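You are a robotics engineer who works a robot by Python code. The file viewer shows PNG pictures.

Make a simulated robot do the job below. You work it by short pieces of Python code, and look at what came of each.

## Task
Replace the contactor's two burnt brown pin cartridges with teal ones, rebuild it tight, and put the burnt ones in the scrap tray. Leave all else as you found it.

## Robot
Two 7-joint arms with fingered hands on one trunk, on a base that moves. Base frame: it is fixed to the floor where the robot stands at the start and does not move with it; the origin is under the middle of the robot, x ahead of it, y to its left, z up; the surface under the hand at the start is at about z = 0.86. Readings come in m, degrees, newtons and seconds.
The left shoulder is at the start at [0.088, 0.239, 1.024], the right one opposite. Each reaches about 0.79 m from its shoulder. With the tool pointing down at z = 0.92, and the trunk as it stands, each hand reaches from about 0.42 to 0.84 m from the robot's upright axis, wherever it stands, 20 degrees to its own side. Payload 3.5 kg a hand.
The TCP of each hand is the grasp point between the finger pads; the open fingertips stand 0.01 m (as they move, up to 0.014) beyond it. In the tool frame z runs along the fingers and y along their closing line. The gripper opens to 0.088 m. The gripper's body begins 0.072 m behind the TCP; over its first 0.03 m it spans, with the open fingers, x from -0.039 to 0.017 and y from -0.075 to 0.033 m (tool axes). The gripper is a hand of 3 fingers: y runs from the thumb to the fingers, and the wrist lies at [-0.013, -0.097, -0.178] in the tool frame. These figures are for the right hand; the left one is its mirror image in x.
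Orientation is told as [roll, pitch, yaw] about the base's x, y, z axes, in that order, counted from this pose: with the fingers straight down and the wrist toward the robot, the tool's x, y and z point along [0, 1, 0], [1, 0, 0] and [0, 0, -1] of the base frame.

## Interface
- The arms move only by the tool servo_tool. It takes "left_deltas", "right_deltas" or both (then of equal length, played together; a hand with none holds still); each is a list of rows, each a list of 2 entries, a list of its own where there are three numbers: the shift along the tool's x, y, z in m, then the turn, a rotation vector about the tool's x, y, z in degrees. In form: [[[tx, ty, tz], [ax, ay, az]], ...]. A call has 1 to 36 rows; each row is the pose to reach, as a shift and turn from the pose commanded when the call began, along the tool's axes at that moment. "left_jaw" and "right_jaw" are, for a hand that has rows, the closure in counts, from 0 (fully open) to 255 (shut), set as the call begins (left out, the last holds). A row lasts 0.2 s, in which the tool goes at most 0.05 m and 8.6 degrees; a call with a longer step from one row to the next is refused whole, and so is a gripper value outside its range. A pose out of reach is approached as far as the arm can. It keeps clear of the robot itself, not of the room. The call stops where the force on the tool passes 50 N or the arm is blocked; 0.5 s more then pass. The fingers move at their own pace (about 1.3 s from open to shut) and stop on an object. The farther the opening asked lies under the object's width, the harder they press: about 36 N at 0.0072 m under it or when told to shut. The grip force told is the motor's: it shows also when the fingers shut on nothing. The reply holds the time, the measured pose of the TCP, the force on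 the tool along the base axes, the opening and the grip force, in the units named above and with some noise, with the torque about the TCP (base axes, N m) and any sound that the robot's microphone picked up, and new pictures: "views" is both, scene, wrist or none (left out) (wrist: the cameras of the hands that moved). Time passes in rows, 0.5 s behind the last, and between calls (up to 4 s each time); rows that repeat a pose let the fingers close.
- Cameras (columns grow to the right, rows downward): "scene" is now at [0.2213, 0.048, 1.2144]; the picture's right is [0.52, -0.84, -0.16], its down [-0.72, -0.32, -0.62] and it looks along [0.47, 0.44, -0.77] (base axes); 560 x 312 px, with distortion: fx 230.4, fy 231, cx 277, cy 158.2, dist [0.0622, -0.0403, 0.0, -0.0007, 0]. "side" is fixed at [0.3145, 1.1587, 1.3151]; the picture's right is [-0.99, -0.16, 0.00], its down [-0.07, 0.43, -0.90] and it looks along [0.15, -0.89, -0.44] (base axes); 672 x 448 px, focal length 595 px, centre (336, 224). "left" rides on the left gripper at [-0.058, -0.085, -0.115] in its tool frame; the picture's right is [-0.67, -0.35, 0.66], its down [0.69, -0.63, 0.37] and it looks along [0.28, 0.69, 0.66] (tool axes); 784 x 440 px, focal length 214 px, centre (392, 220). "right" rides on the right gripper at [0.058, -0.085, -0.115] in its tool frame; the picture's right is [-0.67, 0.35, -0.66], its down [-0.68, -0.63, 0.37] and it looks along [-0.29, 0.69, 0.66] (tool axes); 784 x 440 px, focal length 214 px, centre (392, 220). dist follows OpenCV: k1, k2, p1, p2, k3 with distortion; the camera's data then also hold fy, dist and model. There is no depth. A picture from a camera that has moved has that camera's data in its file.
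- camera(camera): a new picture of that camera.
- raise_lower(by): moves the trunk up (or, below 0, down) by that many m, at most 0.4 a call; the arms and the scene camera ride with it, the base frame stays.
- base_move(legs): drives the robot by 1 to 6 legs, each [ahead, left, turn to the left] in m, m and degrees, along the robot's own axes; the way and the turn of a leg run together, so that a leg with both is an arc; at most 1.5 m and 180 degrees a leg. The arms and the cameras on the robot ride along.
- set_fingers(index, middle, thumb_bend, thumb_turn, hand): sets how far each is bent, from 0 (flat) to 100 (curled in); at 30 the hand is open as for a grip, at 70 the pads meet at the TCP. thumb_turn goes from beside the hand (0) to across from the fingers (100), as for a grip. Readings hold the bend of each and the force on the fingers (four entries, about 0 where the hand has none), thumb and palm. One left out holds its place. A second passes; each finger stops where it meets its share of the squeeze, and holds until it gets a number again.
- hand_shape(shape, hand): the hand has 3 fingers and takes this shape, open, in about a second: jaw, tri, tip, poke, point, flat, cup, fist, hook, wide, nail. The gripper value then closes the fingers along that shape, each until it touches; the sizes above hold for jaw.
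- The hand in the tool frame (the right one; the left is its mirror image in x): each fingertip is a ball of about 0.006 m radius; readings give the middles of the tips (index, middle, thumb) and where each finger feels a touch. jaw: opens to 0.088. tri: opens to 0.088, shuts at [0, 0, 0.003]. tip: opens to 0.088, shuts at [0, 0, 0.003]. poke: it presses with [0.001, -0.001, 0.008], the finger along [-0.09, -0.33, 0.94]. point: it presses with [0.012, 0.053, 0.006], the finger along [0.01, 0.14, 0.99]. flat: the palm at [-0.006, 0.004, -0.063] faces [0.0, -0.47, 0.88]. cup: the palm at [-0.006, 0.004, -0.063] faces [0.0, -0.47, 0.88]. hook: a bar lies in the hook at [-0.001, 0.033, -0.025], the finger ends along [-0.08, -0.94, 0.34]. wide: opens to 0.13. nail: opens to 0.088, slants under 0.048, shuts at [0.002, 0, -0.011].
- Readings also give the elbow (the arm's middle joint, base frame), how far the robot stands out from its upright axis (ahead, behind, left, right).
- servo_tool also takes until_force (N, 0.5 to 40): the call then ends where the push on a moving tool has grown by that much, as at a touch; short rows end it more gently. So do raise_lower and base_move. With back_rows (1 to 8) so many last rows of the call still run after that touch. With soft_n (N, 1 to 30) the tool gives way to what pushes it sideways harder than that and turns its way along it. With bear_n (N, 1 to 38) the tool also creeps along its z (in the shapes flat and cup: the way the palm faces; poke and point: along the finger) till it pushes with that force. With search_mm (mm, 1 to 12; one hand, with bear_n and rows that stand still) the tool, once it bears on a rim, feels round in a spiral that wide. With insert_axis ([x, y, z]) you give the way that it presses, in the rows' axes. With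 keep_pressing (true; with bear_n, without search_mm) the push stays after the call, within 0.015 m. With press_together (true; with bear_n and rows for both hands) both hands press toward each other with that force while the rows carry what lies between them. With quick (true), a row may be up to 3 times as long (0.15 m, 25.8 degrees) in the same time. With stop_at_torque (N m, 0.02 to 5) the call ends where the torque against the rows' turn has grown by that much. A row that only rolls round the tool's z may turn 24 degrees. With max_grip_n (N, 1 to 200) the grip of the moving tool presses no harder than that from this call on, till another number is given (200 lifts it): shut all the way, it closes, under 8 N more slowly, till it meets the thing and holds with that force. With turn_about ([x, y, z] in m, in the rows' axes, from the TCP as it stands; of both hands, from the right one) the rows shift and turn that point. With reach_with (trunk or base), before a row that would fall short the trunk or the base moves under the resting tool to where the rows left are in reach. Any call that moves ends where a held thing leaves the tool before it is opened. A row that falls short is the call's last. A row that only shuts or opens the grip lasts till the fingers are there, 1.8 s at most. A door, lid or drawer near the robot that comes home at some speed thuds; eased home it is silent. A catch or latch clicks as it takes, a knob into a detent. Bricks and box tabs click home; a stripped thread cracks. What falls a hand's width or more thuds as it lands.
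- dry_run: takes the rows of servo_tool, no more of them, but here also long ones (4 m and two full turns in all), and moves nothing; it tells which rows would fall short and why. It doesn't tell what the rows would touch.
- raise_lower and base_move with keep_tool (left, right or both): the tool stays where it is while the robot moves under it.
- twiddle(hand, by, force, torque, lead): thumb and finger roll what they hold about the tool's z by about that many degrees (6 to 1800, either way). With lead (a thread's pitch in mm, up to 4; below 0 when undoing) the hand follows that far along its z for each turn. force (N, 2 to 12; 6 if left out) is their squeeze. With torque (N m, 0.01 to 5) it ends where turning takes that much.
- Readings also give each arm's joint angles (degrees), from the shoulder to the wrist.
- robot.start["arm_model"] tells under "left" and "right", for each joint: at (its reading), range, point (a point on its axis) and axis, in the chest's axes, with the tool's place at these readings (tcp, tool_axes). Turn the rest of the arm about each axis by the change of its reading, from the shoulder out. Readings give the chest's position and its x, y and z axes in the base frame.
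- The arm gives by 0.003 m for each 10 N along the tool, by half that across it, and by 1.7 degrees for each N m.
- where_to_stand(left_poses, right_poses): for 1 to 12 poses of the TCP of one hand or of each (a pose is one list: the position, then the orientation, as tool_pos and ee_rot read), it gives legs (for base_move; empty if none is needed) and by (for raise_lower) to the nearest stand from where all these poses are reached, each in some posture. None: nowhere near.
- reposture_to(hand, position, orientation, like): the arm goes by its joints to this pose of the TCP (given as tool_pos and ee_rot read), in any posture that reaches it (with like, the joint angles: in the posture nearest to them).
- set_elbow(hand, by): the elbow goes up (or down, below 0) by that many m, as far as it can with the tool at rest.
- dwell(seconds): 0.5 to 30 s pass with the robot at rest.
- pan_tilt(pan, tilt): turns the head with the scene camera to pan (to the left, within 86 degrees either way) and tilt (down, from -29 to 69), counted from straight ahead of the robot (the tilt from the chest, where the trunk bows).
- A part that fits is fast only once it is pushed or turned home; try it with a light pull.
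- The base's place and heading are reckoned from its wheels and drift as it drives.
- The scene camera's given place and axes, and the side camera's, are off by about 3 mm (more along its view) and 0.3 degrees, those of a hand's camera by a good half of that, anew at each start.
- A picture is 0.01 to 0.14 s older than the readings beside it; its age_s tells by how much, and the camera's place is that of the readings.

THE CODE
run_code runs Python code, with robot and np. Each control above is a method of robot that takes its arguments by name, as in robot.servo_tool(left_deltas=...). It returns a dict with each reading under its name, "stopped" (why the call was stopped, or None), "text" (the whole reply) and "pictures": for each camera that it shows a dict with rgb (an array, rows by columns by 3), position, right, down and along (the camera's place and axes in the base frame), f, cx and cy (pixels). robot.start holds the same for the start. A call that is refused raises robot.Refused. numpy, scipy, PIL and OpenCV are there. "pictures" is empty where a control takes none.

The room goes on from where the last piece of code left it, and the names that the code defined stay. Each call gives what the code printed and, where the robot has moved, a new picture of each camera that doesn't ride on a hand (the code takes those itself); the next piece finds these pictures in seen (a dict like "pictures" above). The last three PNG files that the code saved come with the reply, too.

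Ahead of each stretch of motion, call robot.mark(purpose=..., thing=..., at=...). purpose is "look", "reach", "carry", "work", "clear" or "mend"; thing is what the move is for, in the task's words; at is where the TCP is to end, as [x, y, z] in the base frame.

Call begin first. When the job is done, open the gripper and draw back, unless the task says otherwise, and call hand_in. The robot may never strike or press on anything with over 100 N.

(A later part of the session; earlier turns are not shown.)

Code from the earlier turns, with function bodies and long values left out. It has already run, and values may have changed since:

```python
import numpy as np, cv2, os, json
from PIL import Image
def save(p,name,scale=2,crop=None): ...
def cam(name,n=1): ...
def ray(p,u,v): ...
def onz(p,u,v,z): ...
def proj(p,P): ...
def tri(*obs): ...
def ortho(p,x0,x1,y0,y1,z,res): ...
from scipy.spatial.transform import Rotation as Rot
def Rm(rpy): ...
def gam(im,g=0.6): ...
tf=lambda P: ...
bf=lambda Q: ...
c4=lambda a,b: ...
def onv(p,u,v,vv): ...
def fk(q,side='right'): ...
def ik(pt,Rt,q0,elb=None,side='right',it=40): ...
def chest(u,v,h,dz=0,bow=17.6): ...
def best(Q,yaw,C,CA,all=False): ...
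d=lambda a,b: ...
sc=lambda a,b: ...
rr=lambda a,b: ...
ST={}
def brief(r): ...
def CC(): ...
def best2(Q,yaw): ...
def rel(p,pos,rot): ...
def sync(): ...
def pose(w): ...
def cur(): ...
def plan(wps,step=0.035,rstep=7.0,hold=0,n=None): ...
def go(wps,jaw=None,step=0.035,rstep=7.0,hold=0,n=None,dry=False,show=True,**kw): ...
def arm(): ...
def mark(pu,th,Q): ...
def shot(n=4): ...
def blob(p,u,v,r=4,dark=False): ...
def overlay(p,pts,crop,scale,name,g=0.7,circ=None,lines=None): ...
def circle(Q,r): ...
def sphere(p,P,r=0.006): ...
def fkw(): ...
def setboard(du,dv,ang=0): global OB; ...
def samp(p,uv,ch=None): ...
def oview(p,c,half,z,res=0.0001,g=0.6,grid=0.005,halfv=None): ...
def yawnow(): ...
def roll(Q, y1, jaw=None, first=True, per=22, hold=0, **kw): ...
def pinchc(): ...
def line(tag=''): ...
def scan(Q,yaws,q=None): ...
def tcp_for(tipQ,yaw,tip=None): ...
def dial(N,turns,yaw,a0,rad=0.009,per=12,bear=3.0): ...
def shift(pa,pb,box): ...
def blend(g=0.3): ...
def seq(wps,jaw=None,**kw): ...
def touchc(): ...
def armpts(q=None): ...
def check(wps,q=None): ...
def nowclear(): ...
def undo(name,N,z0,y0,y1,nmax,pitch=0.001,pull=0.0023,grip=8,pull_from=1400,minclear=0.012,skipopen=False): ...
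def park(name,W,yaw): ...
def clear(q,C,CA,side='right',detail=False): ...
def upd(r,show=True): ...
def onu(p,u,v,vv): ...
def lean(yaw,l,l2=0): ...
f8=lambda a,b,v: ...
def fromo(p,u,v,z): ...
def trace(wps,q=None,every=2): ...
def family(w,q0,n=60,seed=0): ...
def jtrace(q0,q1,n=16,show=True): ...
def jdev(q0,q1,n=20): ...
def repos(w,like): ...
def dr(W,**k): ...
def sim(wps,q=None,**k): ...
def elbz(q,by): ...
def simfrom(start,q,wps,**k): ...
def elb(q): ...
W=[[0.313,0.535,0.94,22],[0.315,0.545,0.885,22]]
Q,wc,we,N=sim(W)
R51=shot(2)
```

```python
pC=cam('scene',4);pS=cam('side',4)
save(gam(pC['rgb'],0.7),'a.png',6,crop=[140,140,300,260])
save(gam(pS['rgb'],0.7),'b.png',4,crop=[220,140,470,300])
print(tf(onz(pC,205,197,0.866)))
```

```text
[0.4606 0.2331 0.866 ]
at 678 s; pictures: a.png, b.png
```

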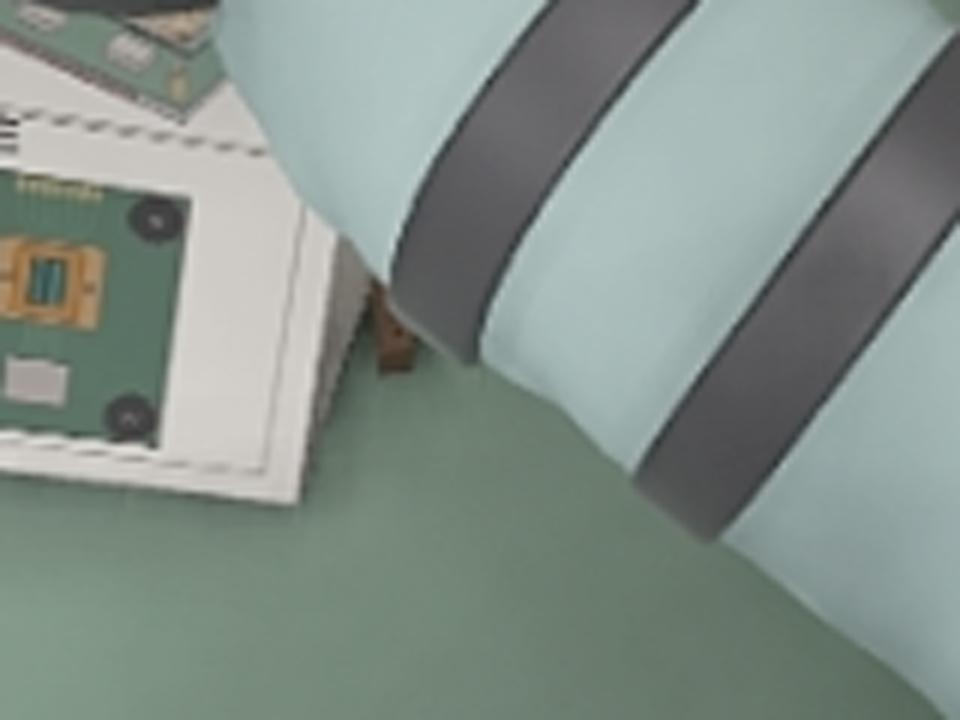

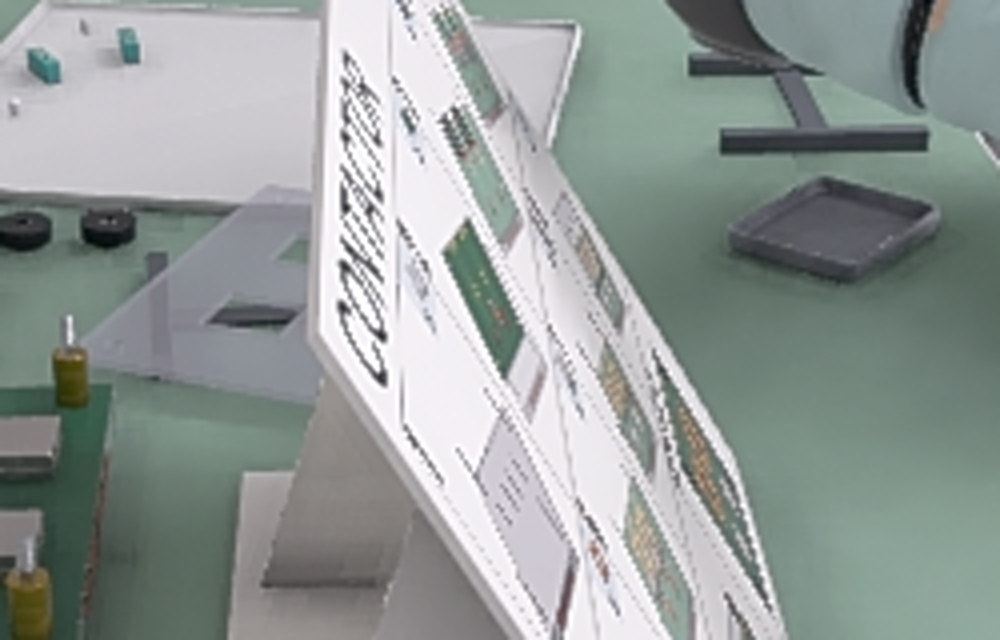

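```python
for px in [(140+380/6,140+350/6),(140+412/6,140+347/6),(140+372/6,140+285/6)]:
    print(tf(onz(pC,*px,0.872)))
for px in [(140+380/6,140+375/6),(140+412/6,140+372/6),(140+298/6,140+503/6),(140+370/6,140+300/6)]:
    print('floor',tf(onz(pC,*px,0.861)))
def side_lean(yaw,phi,pitch=0):
    # phi>0: fingers point to the left (wrist goes to the right); pitch>0: fingers point back toward the thumb side
    a=np.radians(yaw);rv=phi*np.array([np.cos(a),np.sin(a),0])+pitch*np.array([-np.sin(a),np.cos(a),0])
    e=Rot.from_rotvec(rv,degrees=True).as_euler('xyz',degrees=True)
    return [yaw+0*e[2],e[0],e[1]]
for yaw,phi,pi in [(15,15,0),(15,15,8),(15,8,8),(25,15,8),(195,-20,0),(195,-30,0)]:
    w=[0.47,0.236,0.869]+side_lean(yaw,phi,pi);p1,R1=pose(w)
    o=family(w,[90,90,-30,135,100,-100,140 if yaw<100 else -40],n=14)
    print(yaw,phi,pi,'wrist',tf(p1+R1@[-0.013,-0.097,-0.178]).round(3),len(o))
    for a in o[::3]: print('     ',*a[1:])
```

```text
[0.4527 0.2346 0.872 ]
[0.4552 0.2259 0.872 ]
[0.4763 0.2419 0.872 ]
floor [0.4519 0.234  0.861 ]
floor [0.4544 0.2252 0.861 ]
floor [0.4075 0.2461 0.861 ]
floor [0.4793 0.2428 0.861 ]
15 15 0 wrist [0.391 0.155 1.038] 0
15 15 8 wrist [0.415 0.16  1.049] 1
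      [-20. 126.  41. 141.  91. -71. 140.] [ 0.488 -0.092  1.163] palm 0.013
15 8 8 wrist [0.41  0.181 1.055] 1
      [-17. 133.  39. 139.  98. -72. 137.] [ 0.48  -0.064  1.188] palm 0.002
25 15 8 wrist [0.429 0.152 1.049] 1
      [-26. 120.  46. 140.  90. -68. 125.] [ 0.492 -0.112  1.143] palm 0.013
195 -20 0 wrist [0.576 0.212 1.041] 1
      [148.   8. 146. 111.  18. 118. -77.] [0.338 0.259 1.195] fore2 -0.017
195 -30 0 wrist [0.582 0.182 1.03 ] 14
      [  43.   70.   -7.  112.  162. -117.  -68.] [ 0.529 -0.081  0.926] upper -0.002
      [  44.   76.  -13.  112.  162. -109.  -76.] [ 0.533 -0.091  0.955] palm 0.023
      [  46.   79.  -16.  112.  163. -105.  -80.] [ 0.535 -0.095  0.969] palm 0.023
      [  47.   81.  -19.  112.  163. -103.  -83.] [ 0.535 -0.097  0.981] palm 0.023
      [  47.   81.  -19.  112.  163. -103.  -83.] [ 0.535 -0.097  0.981] palm 0.023
at 678 s; pictures: none, as the robot has not moved
```

```python
Z=0.93
for W in ([[0.313,0.53,0.96,22],[0.34,0.36,1.05,40],[0.42,0.21,1.03,35],[0.55,0.14,0.99,15],[0.70,0.17,0.96,3],[0.737,0.27,0.94,0],[0.7368,0.335,0.925,0]],
          [[0.313,0.53,0.96,22],[0.34,0.40,1.12,20],[0.48,0.28,1.18,12],[0.68,0.22,1.12,3],[0.735,0.27,1.0,0],[0.7368,0.335,0.925,0]],
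          [[0.313,0.53,0.96,22],[0.34,0.40,1.12,20],[0.50,0.22,1.14,12],[0.68,0.17,1.03,3],[0.735,0.26,0.96,0],[0.7368,0.335,0.925,0]],
          [[0.313,0.53,0.96,22],[0.34,0.38,1.08,25],[0.46,0.19,1.08,20],[0.66,0.15,1.0,5],[0.735,0.24,0.95,0],[0.7368,0.335,0.925,0]]):
    Q,wc,we,N=sim(W,step=0.042,rstep=8);print(N,round(wc,3),round(we,3),'q2max',Q[:,1].max().round(),Q[-1].round(),elb(Q[-1]),dr(W,step=0.042,rstep=8))
print(robot.start['arm_model']['left']['range'])
```

```text
28 0.044 0.028 q2max 101.0 [ 120.  101.  -54.  141.  141. -121.  128.] [ 0.506 -0.109  1.142] (28, 'every row is in reach')
28 0.03 0.0 q2max 87.0 [ 100.   68.  -67.   76.   94. -107.  110.] [0.553 0.051 1.065] (28, 'every row is in reach')
29 0.02 0.0 q2max 104.0 [109.  70. -83.  76.  98. -99. 110.] [0.547 0.05  1.095] (29, 'every row is in reach')
28 0.017 0.0 q2max 112.0 [112.  70. -89.  76.  99. -96. 109.] [0.545 0.051 1.105] (28, 'every row is in reach')
[[-66.0, 170.0], [-23.0, 147.0], [-147.0, 147.0], [2.0, 144.0], [-164.0, 164.0], [-164.0, 164.0], [-172.0, 172.0]]
at 678 s; pictures: scene, side
```

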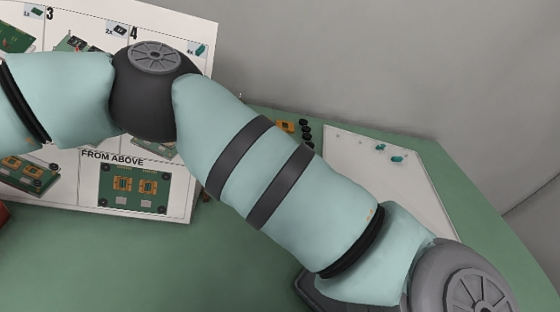

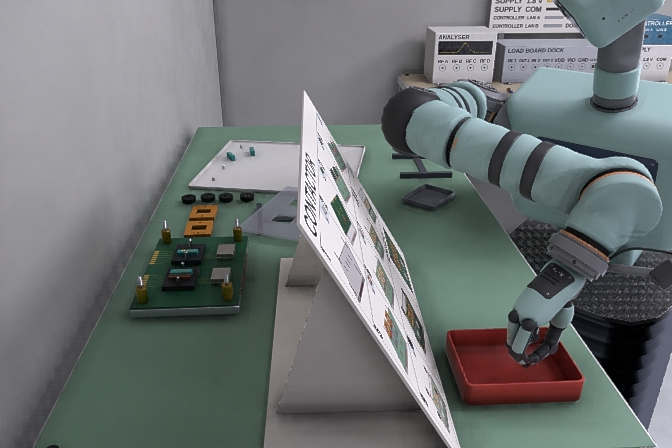

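```python
def must(r):
    if r['stopped']: raise RuntimeError('stopped: '+str(r['stopped']))
    return r
W1=[[0.313,0.53,0.96,22],[0.34,0.40,1.125,20],[0.48,0.275,1.19,12],[0.69,0.215,1.13,3]]
Q,wc,we,N=sim(W1,step=0.042,rstep=8);print(N,wc,we,Q[-1].round())
assert wc>0.035 and we<0.002
mark('reach','second burnt brown cartridge',[0.7368,0.335,0.881])
must(go(W1,jaw=152,step=0.042,rstep=8))
W2=[[0.738,0.26,1.02,0],[0.7368,0.325,0.94,0],[0.7368,0.335,0.905,0]]
q=trace(W2)
```

```text
22 0.05061695306111498 0.0004407665178829982 [ 122.   86.  -65.   84.  124. -138.  113.]
t 683.3 uvz [0.6897 0.2158 1.1333] rot -0.1 0.0 3.4 F [ 1.  -0.3  0.2] tq [0.0, 0.0, 0.01] w 0.0351 g 0.1 ff [0.0, 0.0, 0.0, 0.0, 0.0, 0.0]
    {"right joints allow a turn about the tool's z of": [60.0, -100.0]}
    q [131.9, 87.0, -77.7, 84.1, 124.3, -131.6, 109.5] elbow [ 0.519 -0.039  1.167] clear thumb 0.095 trunk -0.109
0 [0.7   0.219 1.114] [ 128.   87.  -78.   84.  121. -127.  108.] elb [ 0.523 -0.039  1.158] thumb 0.1 0.0
2 [0.726 0.236 1.068] [ 122.   85.  -78.   83.  113. -118.  106.] elb [ 0.531 -0.028  1.143] cam 0.077 0.0
4 [0.738 0.263 1.015] [ 115.   82.  -79.   82.  107. -110.  106.] elb [ 0.54  -0.01   1.126] disc 0.058 0.0
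6 [0.737 0.306 0.967] [ 111.   75.  -80.   79.  101. -105.  108.] elb [0.546 0.025 1.109] fore2 0.029 0.0
8 [0.737 0.331 0.923] [ 108.   71.  -81.   77.   97. -100.  110.] elb [0.549 0.046 1.091] fore2 0.027 0.0
9 [0.737 0.335 0.905] [106.  70. -82.  77.  95. -98. 110.] elb [0.55  0.049 1.083] fore2 0.034 0.0
every row is in reach
right fingertips at the last pose, as now bent (base frame): [[0.667, 0.497, 0.917], [0.643, 0.483, 0.947], [0.619, 0.486, 0.918]]
at 683 s; pictures: scene, side
```

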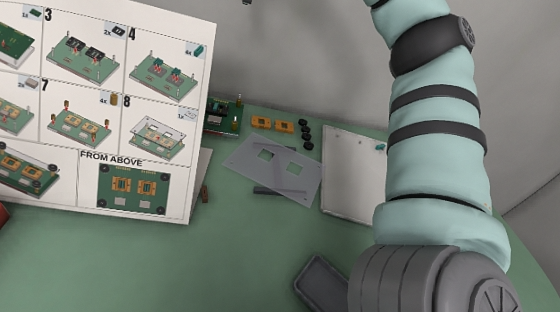

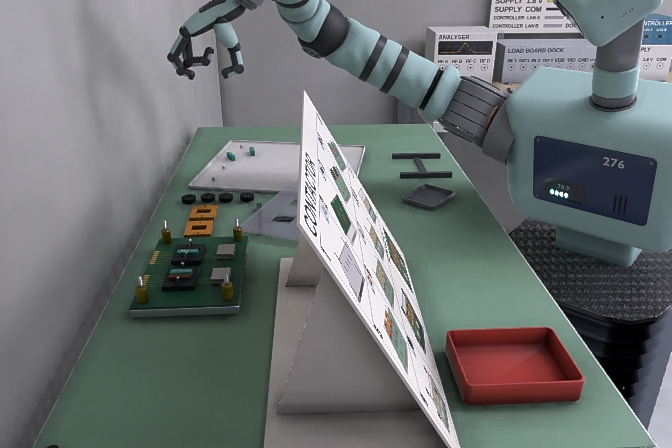

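```python
W2=[[0.738,0.25,1.0,0],[0.7368,0.315,0.925,0],[0.7368,0.335,0.899,0]]
Q,wc,we,N=sim(W2);print(N,wc,we)
assert wc>0.025
must(go(W2,jaw=152));blend(0.5)
R52=shot(5)
im=oview(R52,[0.737,0.33],0.032,0.890,res=0.00008);Image.fromarray(im).save('a.png')
save(gam(R52['rgb'],0.7),'c.png',5,crop=[290,170,490,340])
line();print(ST['right_fingertips'])
tp=np.array(ST['right_tool_pos']);Rr=Rm(ST['right_ee_rot'])
for t in ST['right_fingertips']: print(tf(tp+Rr@np.array(t)))
print(cur())
```

```text
10 0.029604273148672748 6.571027157922828e-08
t 685.9 uvz [0.7358 0.3364 0.9011] rot -0.2 0.0 0.3 F [0.1 0.2 0. ] tq [-0.02, 0.02, 0.02] w 0.0351 g 0.0 ff [0.1, 0.0, 0.1, 0.1, 0.0, 0.1]
    {"right joints allow a turn about the tool's z of": [60.0, -110.0]}
    q [105.0, 70.0, -80.2, 78.3, 94.7, -98.5, 111.1] elbow [0.552 0.046 1.079] clear fore2 0.033 trunk -0.109
 t 685.9 [0.7358 0.3364 0.9011] [-0.2, 0.0] 0.3 F [0.1 0.2 0. ] tz 0.02 w 0.0351 g 0.0 pc [0.7349 0.3376 0.9114]
[[0.0012, 0.0242, -0.0098], [-0.0082, -0.0035, -0.0395], [0.0012, -0.0259, -0.0109]]
[0.76   0.3378 0.9109]
[0.7323 0.3283 0.9406]
[0.7099 0.3375 0.912 ]
[0.7363 0.3357 0.9001 0.1225]
at 686 s; pictures: scene, side, a.png, c.png
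```

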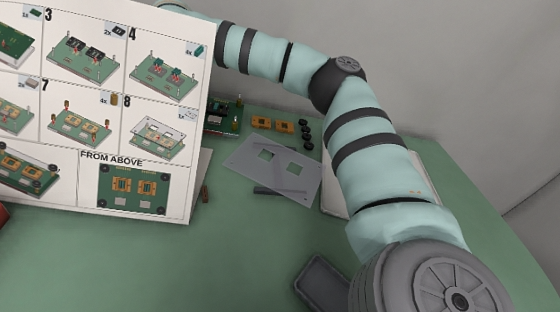

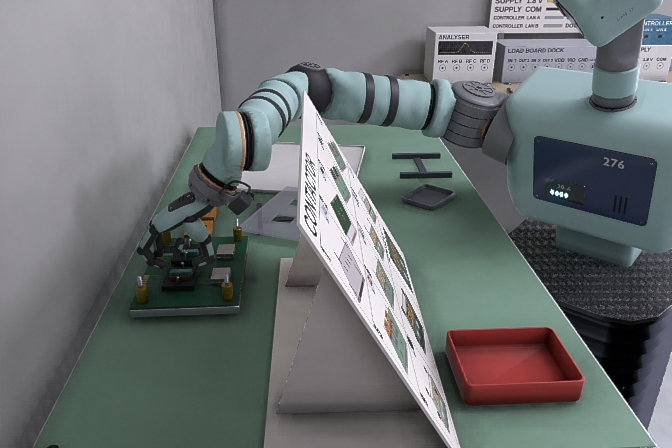

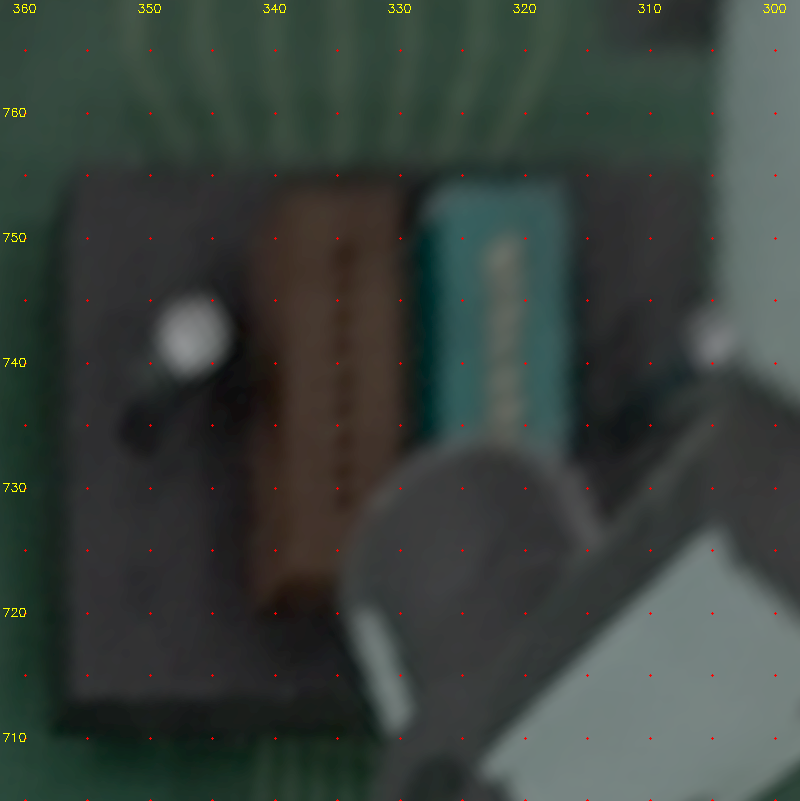

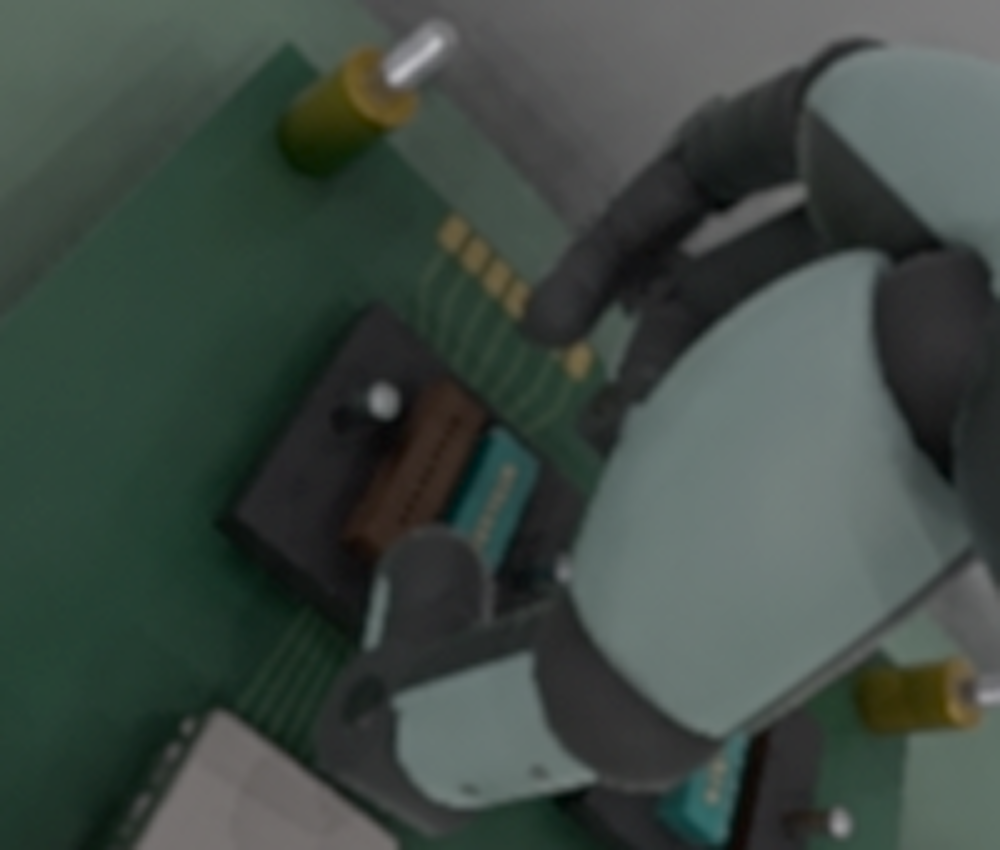

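```python
c=cur();Q0=[c[0]+0.0024,c[1]-0.0026]
r=go([[*Q0,0.889,0],[*Q0,0.877,0]],n=9,until_force=2.5);print(ST.get('right_touch'))
R53=shot(5)
im=oview(R53,[0.737,0.33],0.032,0.890,res=0.00008);Image.fromarray(im).save('a.png')
save(gam(R53['rgb'],0.7),'c.png',5,crop=[290,170,490,340])
pS=cam('side',4);save(gam(pS['rgb'],0.7),'b.png',8,crop=[120,220,250,310])
line()
```

```text
STOPPED: stopped in row 9 (right hand): the force on the tool changed by as much as was asked; the commanded pose now lies on the row's line, as far along as the tool got
t 688.4 uvz [0.7393 0.3347 0.8808] rot -0.2 0.0 0.3 F [-0.6  0.7  1.1] tq [0.01, -0.01, 0.02] w 0.0358 g 0.0 ff [0.1, 0.1, 0.1, 0.0, 0.7, 0.0]
    {"right joints allow a turn about the tool's z of": [60.0, -110.0], 'stopped in row 9 (right hand)': "the force on the tool changed by as much as was asked; the commanded pose now lies on the row's line, as far along as the tool got"}
    q [102.5, 70.0, -80.3, 78.6, 92.4, -95.9, 111.0] elbow [0.553 0.046 1.075] clear fore2 0.044 trunk -0.109
[None, None, [-0.0013, -0.02, -0.0048]]
 t 688.4 [0.7393 0.3347 0.8808] [-0.2, 0.0] 0.3 F [-0.6  0.7  1.1] tz 0.02 w 0.0358 g 0.0 pc [0.7389 0.3363 0.8918]
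at 688 s; pictures: scene, side, a.png, c.png, b.png
```

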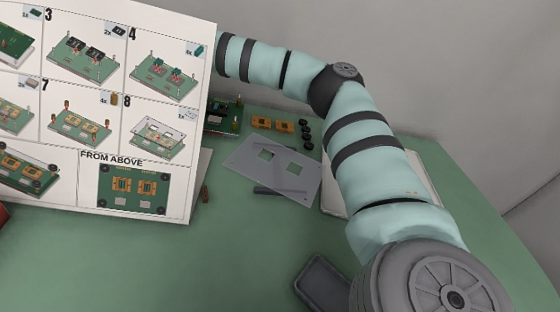

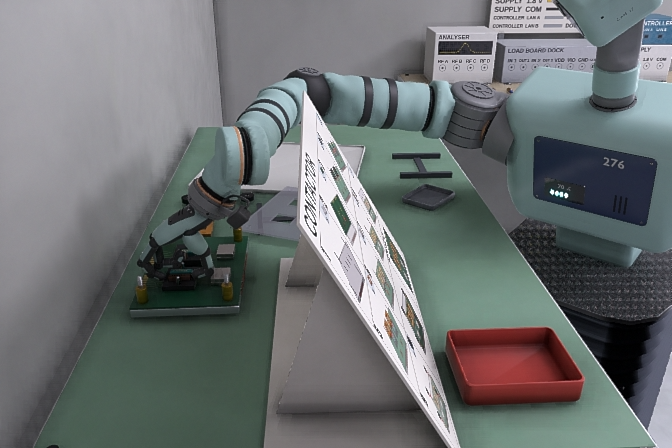

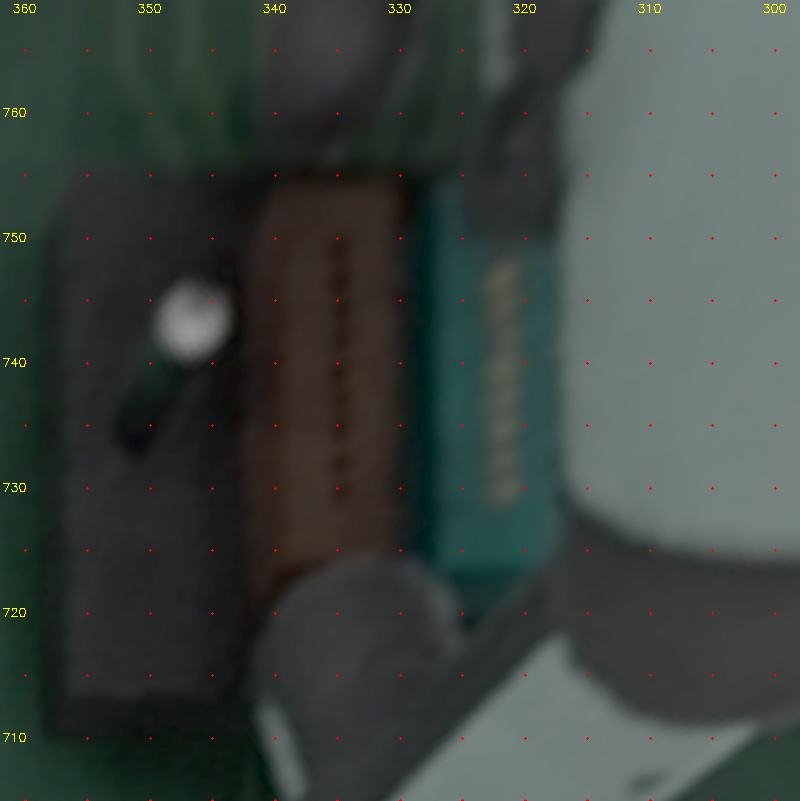

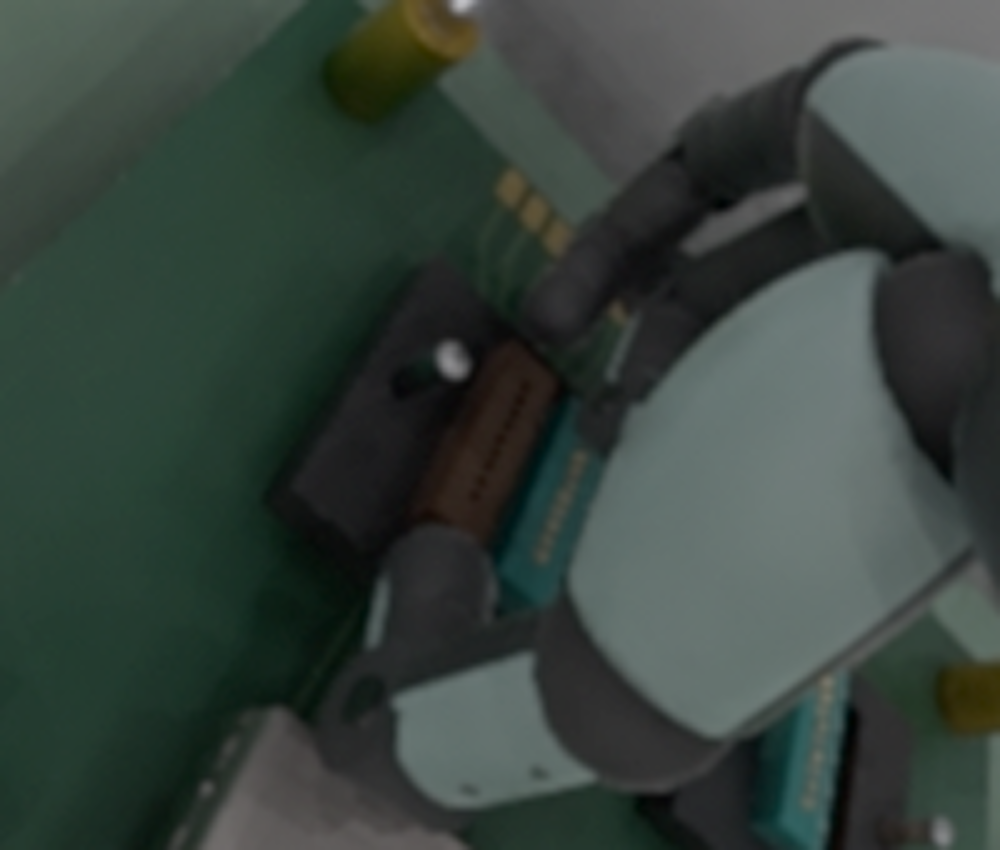

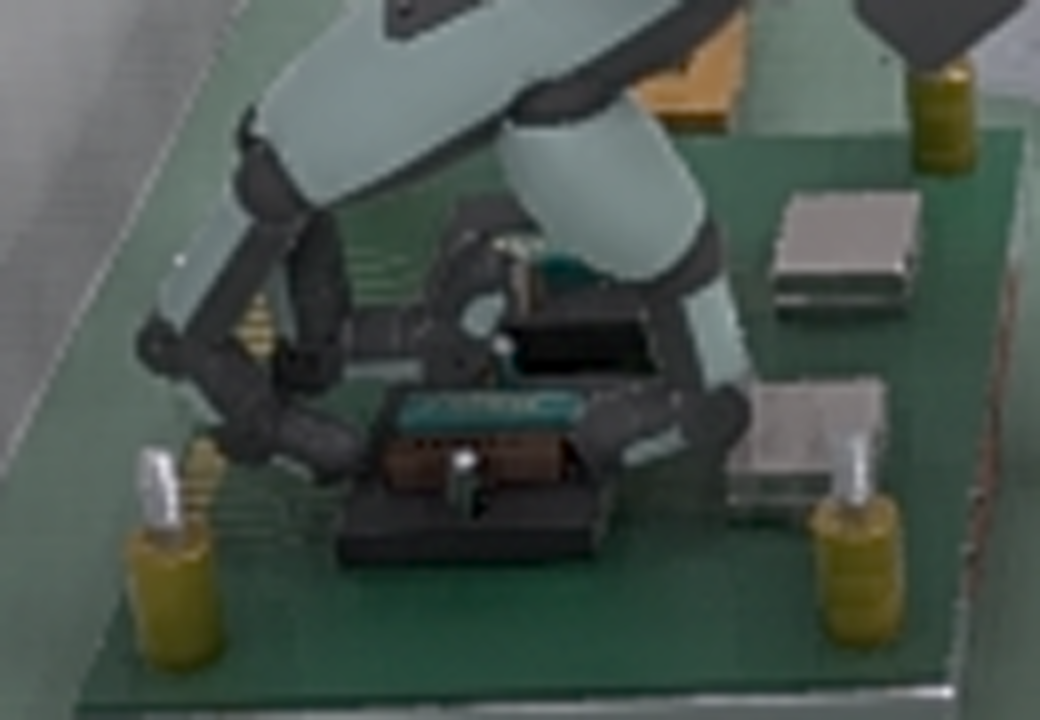

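```python
mark('work','pull the second burnt brown cartridge out',[0.739,0.3347,0.896])
r=upd(robot.servo_tool(right_deltas=[[[0,0,0],[0,0,0]]]*5,right_jaw=255,max_grip_n=5,bear_n=3));sync();print(ST.get('right_touch'),tf(ST['right_mean force']).round(2) if 'right_mean force' in ST else '')
R54=shot(4);save(gam(R54['rgb'],0.7),'c.png',5,crop=[290,170,490,340])
pS=cam('side',4);save(gam(pS['rgb'],0.7),'b.png',8,crop=[120,220,250,310])
line()
```

```text
t 690.1 uvz [0.7398 0.3338 0.8799] rot -0.1 0.0 0.3 F [2.3 0.9 4.2] tq [-0.02, 0.08, -0.01] w 0.0327 g 5.1 ff [5.6, 0.1, 0.1, 0.0, 5.2, 0.0]
    {"right joints allow a turn about the tool's z of": [60.0, -110.0]}
[[-0.0021, 0.0198, -0.0054], None, [0.0002, -0.0185, -0.0069]] [2.34 0.16 3.09]
 t 690.1 [0.7398 0.3338 0.8799] [-0.1, 0.0] 0.3 F [2.3 0.9 4.2] tz -0.01 w 0.0327 g 5.1 pc [0.7401 0.3339 0.8908]
at 690 s; pictures: scene, side, c.png, b.png
```

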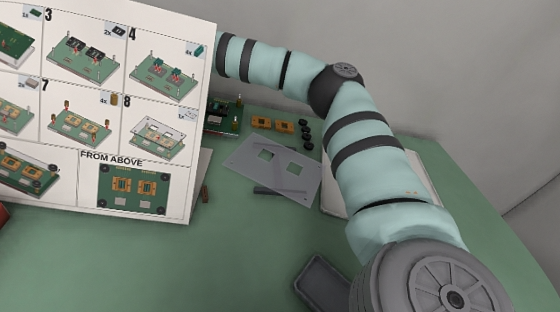

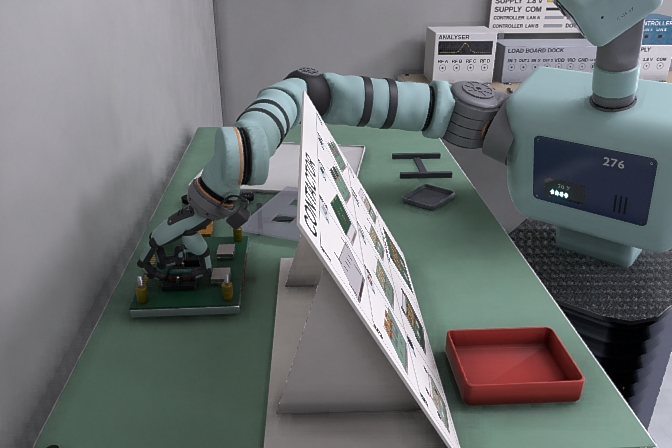

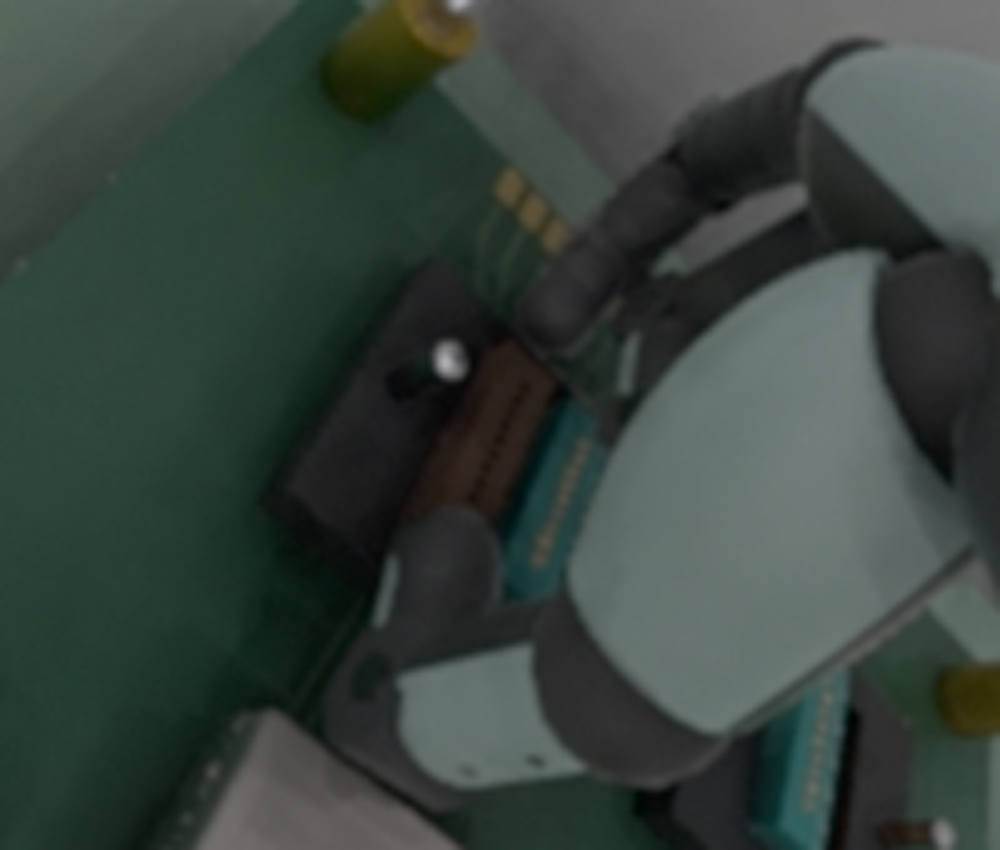

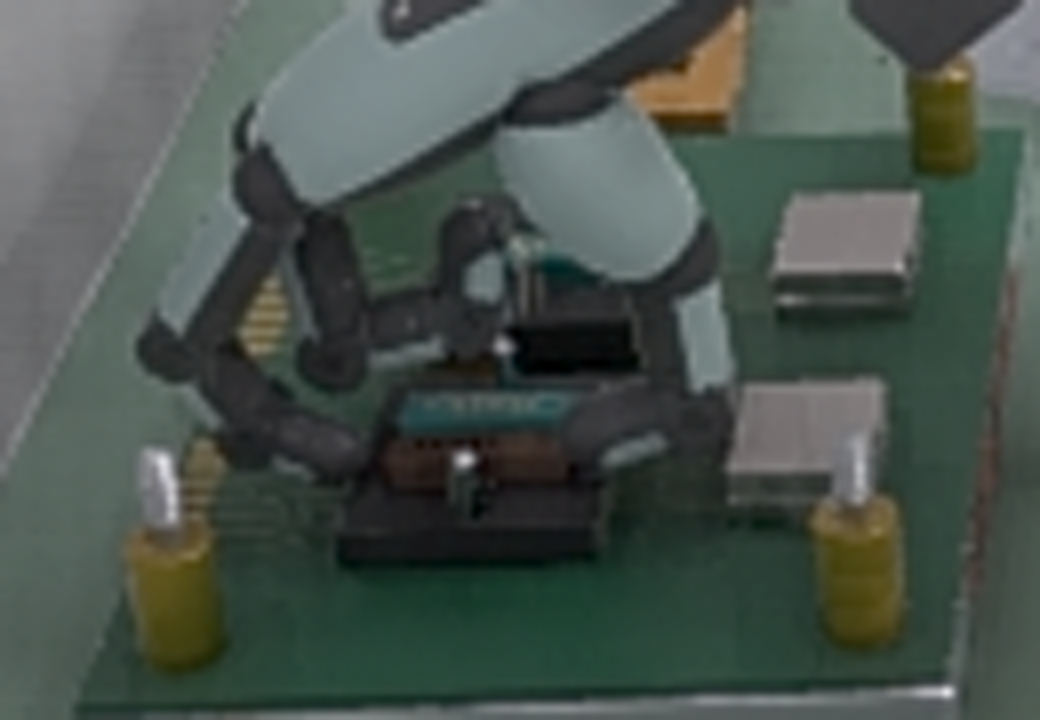

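```python
c=cur()
def fl(tag=''):
    f=tf(ST.get('right_mean force',ST['right_ft_force']));print(tag,ST['t'],tf(ST['right_tool_pos']),'cmd',cur().round(4),'F',f.round(2),'w',ST['right_gripper_width'],'g',ST['right_grip_force'],'ff',ST['right_finger forces'],ST.get('right_touch'))
r=seq([[c[0]-0.0003,c[1],c[2]+0.0006,c[3]]]*5,jaw=255,max_grip_n=5);fl()
R54=shot(4);save(gam(R54['rgb'],0.7),'c.png',5,crop=[290,170,490,340])
pS=cam('side',4);save(gam(pS['rgb'],0.7),'b.png',8,crop=[120,220,250,310])
```

```text
691.2 [0.7395 0.3337 0.88  ] cmd [0.7395 0.3338 0.8805 0.35  ] F [4.59 0.56 2.03] w 0.0329 g 4.9 ff [6.3, 0.0, 0.0, 0.0, 3.5, 0.1] [[-0.0022, 0.0199, -0.005], None, [0.0011, -0.0179, -0.0076]]
at 691 s; pictures: scene, side, c.png, b.png
```

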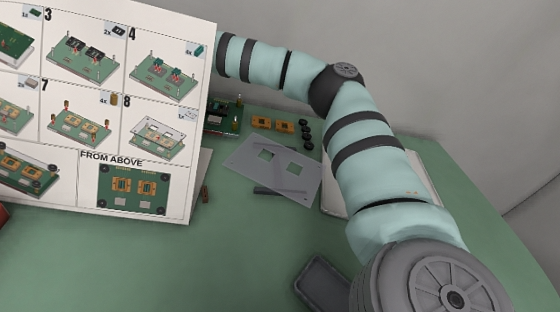

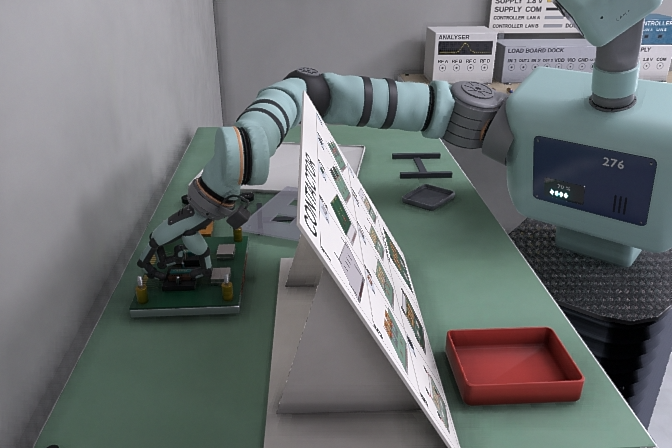

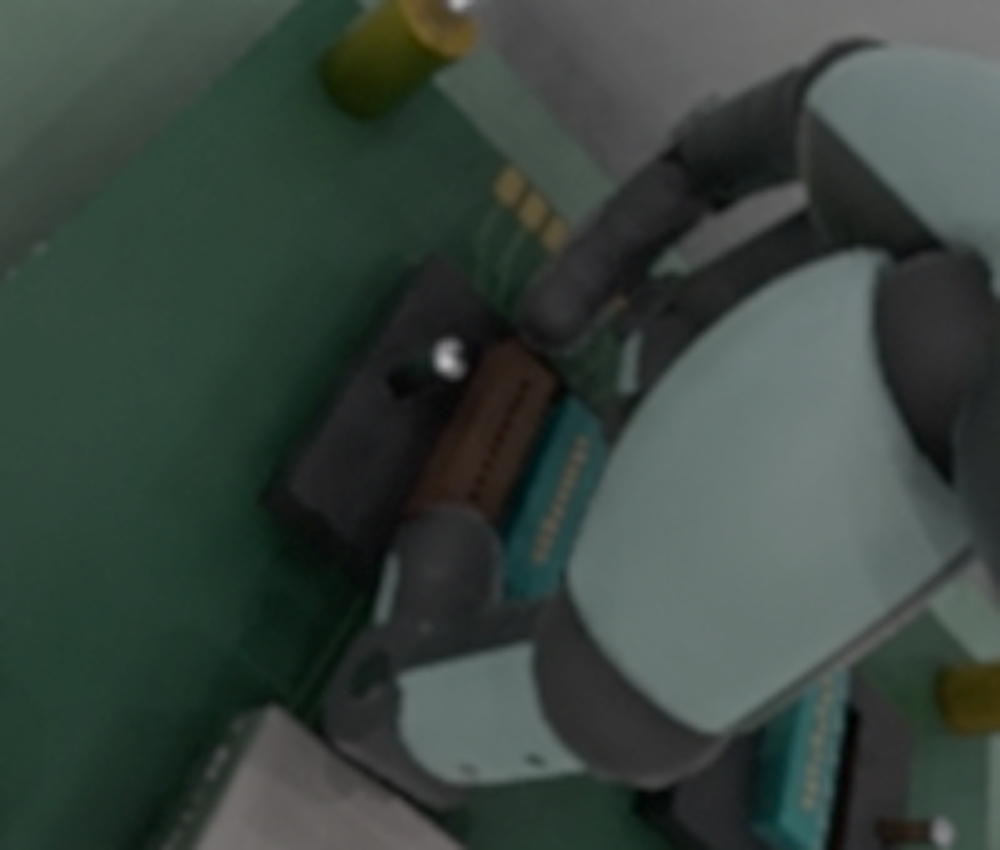

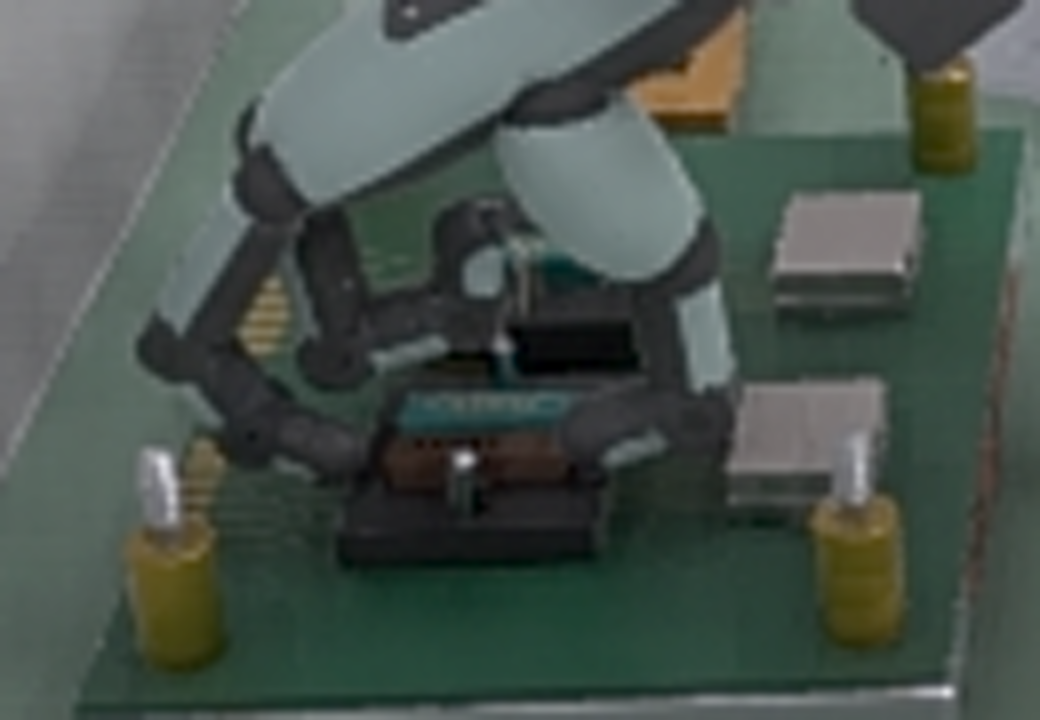

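```python
mark('mend','grip on the second burnt cartridge',[0.7373,0.3338,0.8805])
c=cur()
r=seq([None,None,[c[0]-0.0008,c[1],c[2]+0.0014,c[3]],[c[0]-0.0023,c[1],c[2]+0.0014,c[3]],[c[0]-0.0023,c[1],c[2]+0.0014,c[3]]],jaw=156);fl('open')
print(ST['right_fingertips'])
R54=shot(4);save(gam(R54['rgb'],0.7),'c.png',5,crop=[290,170,490,340])
pS=cam('side',4);save(gam(pS['rgb'],0.7),'b.png',8,crop=[120,220,250,310])
```

```text
open 693.5 [0.7369 0.3334 0.8802] cmd [0.7372 0.3338 0.8819 0.35  ] F [4.2  0.89 2.6 ] w 0.036 g 0.0 ff [3.4, 0.0, 0.1, 0.0, 0.0, 0.0] [[-0.0028, 0.0215, -0.0051], None, None]
[[0.0013, 0.0247, -0.0098], [-0.008, -0.0034, -0.0434], [0.0005, -0.0238, -0.0122]]
at 694 s; pictures: scene, side, c.png, b.png
```

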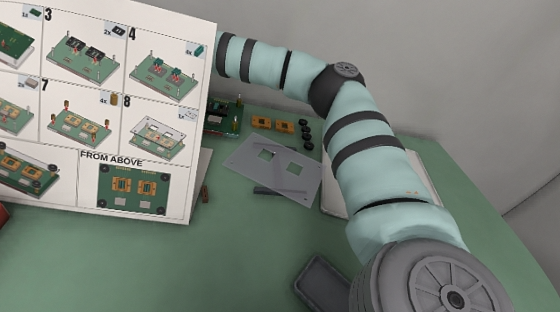

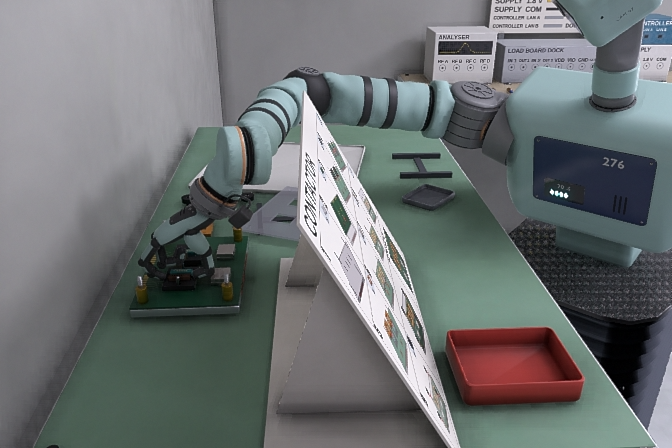

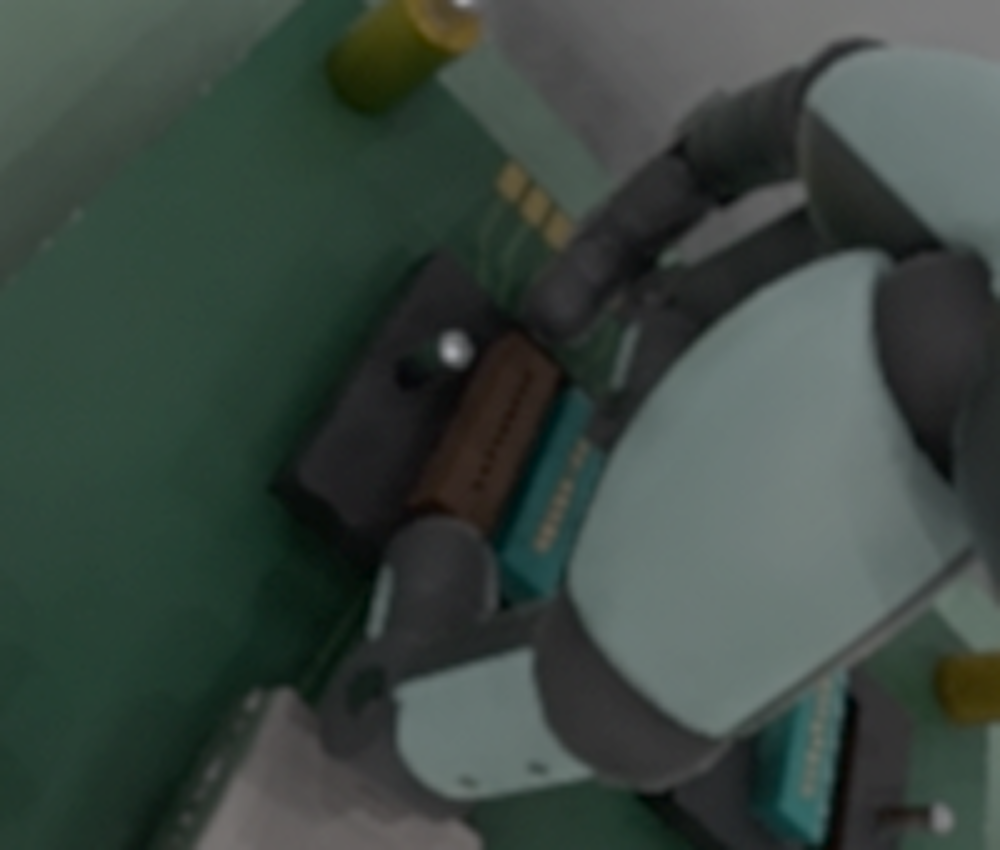

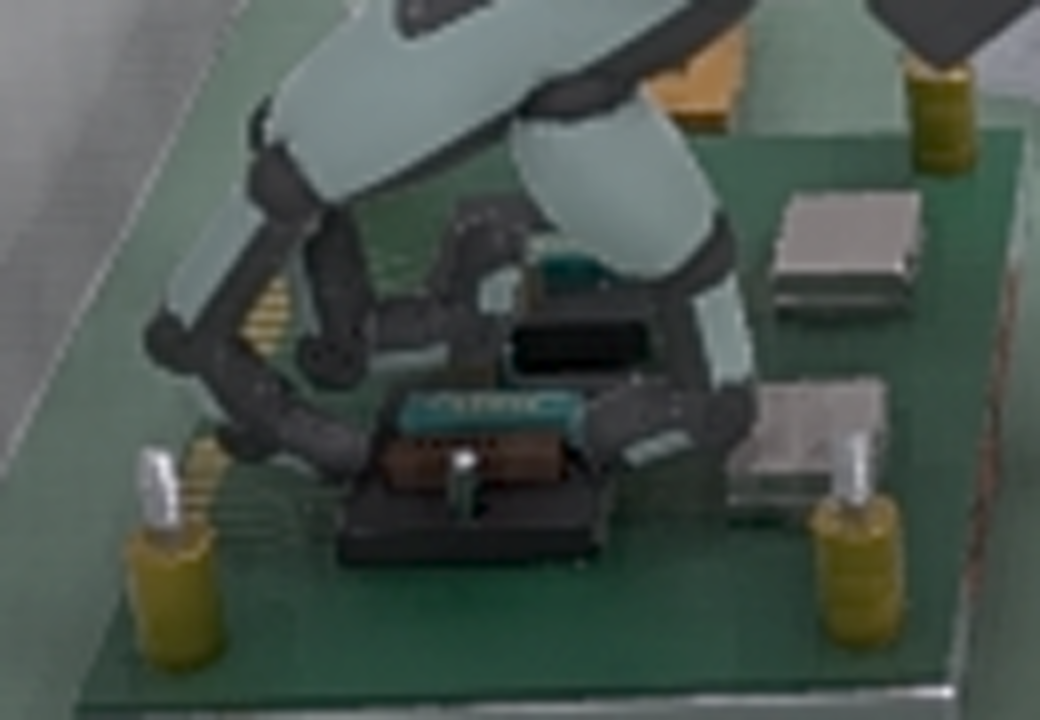

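```python
c=cur()
r=seq([[c[0],c[1],c[2]+0.0012,c[3]]]*3,jaw=156);fl('up')
print(ST['right_fingertips'])
```

```text
up 694.5 [0.7354 0.3324 0.882 ] cmd [0.7372 0.3338 0.8831 0.35  ] F [ 0.9  -0.33  0.09] w 0.0329 g 0.0 ff [0.0, 0.1, 0.0, 0.0, 0.0, 0.1] None
[[0.0015, 0.0214, -0.0118], [-0.008, -0.0031, -0.0407], [0.0007, -0.0225, -0.0115]]
at 695 s; pictures: scene, side
```

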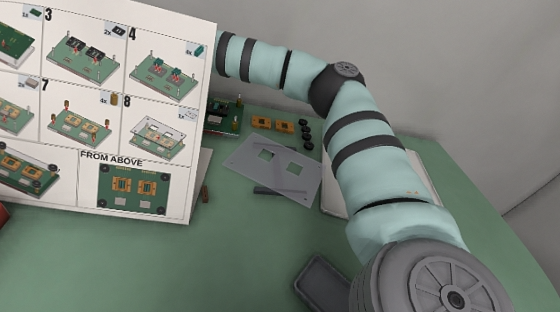

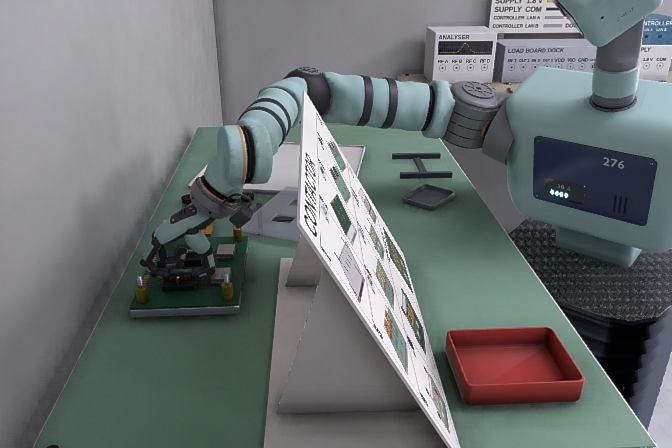

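```python
mark('work','pull the second burnt brown cartridge out',[0.738,0.3338,0.896])
c=cur()
r=seq([[c[0]+0.0013,c[1]+0.0006,c[2]-0.0012,c[3]]]*2,jaw=156);fl('ctr')
r=upd(robot.servo_tool(right_deltas=[[[0,0,0],[0,0,0]]]*5,right_jaw=255,max_grip_n=5,bear_n=2.5),False);sync();fl('shut')
print(ST['right_fingertips'])
R54=shot(4);save(gam(R54['rgb'],0.7),'c.png',5,crop=[290,170,490,340])
pS=cam('side',4);save(gam(pS['rgb'],0.7),'b.png',8,crop=[120,220,250,310])
```

```text
ctr 695.1 [0.737  0.3341 0.8807] cmd [0.7385 0.3344 0.8819 0.35  ] F [ 0.83 -0.39  0.8 ] w 0.0337 g 0.1 ff [0.8, 0.1, 0.0, 0.0, 0.0, 0.1] [[0.0037, 0.02, -0.0039], None, None]
shut 697.2 [0.7369 0.3339 0.8803] cmd [0.7369 0.3339 0.8803 0.35  ] F [ 0.28 -0.38  2.76] w 0.0262 g 4.7 ff [6.5, 0.0, 0.0, 0.0, 5.3, 0.1] [[0.0006, 0.0151, -0.0078], None, [-0.0002, -0.0147, -0.0082]]
[[0.0021, 0.0189, -0.0106], [-0.0078, -0.0028, -0.0469], [0.0024, -0.0195, -0.0115]]
at 697 s; pictures: scene, side, c.png, b.png
```

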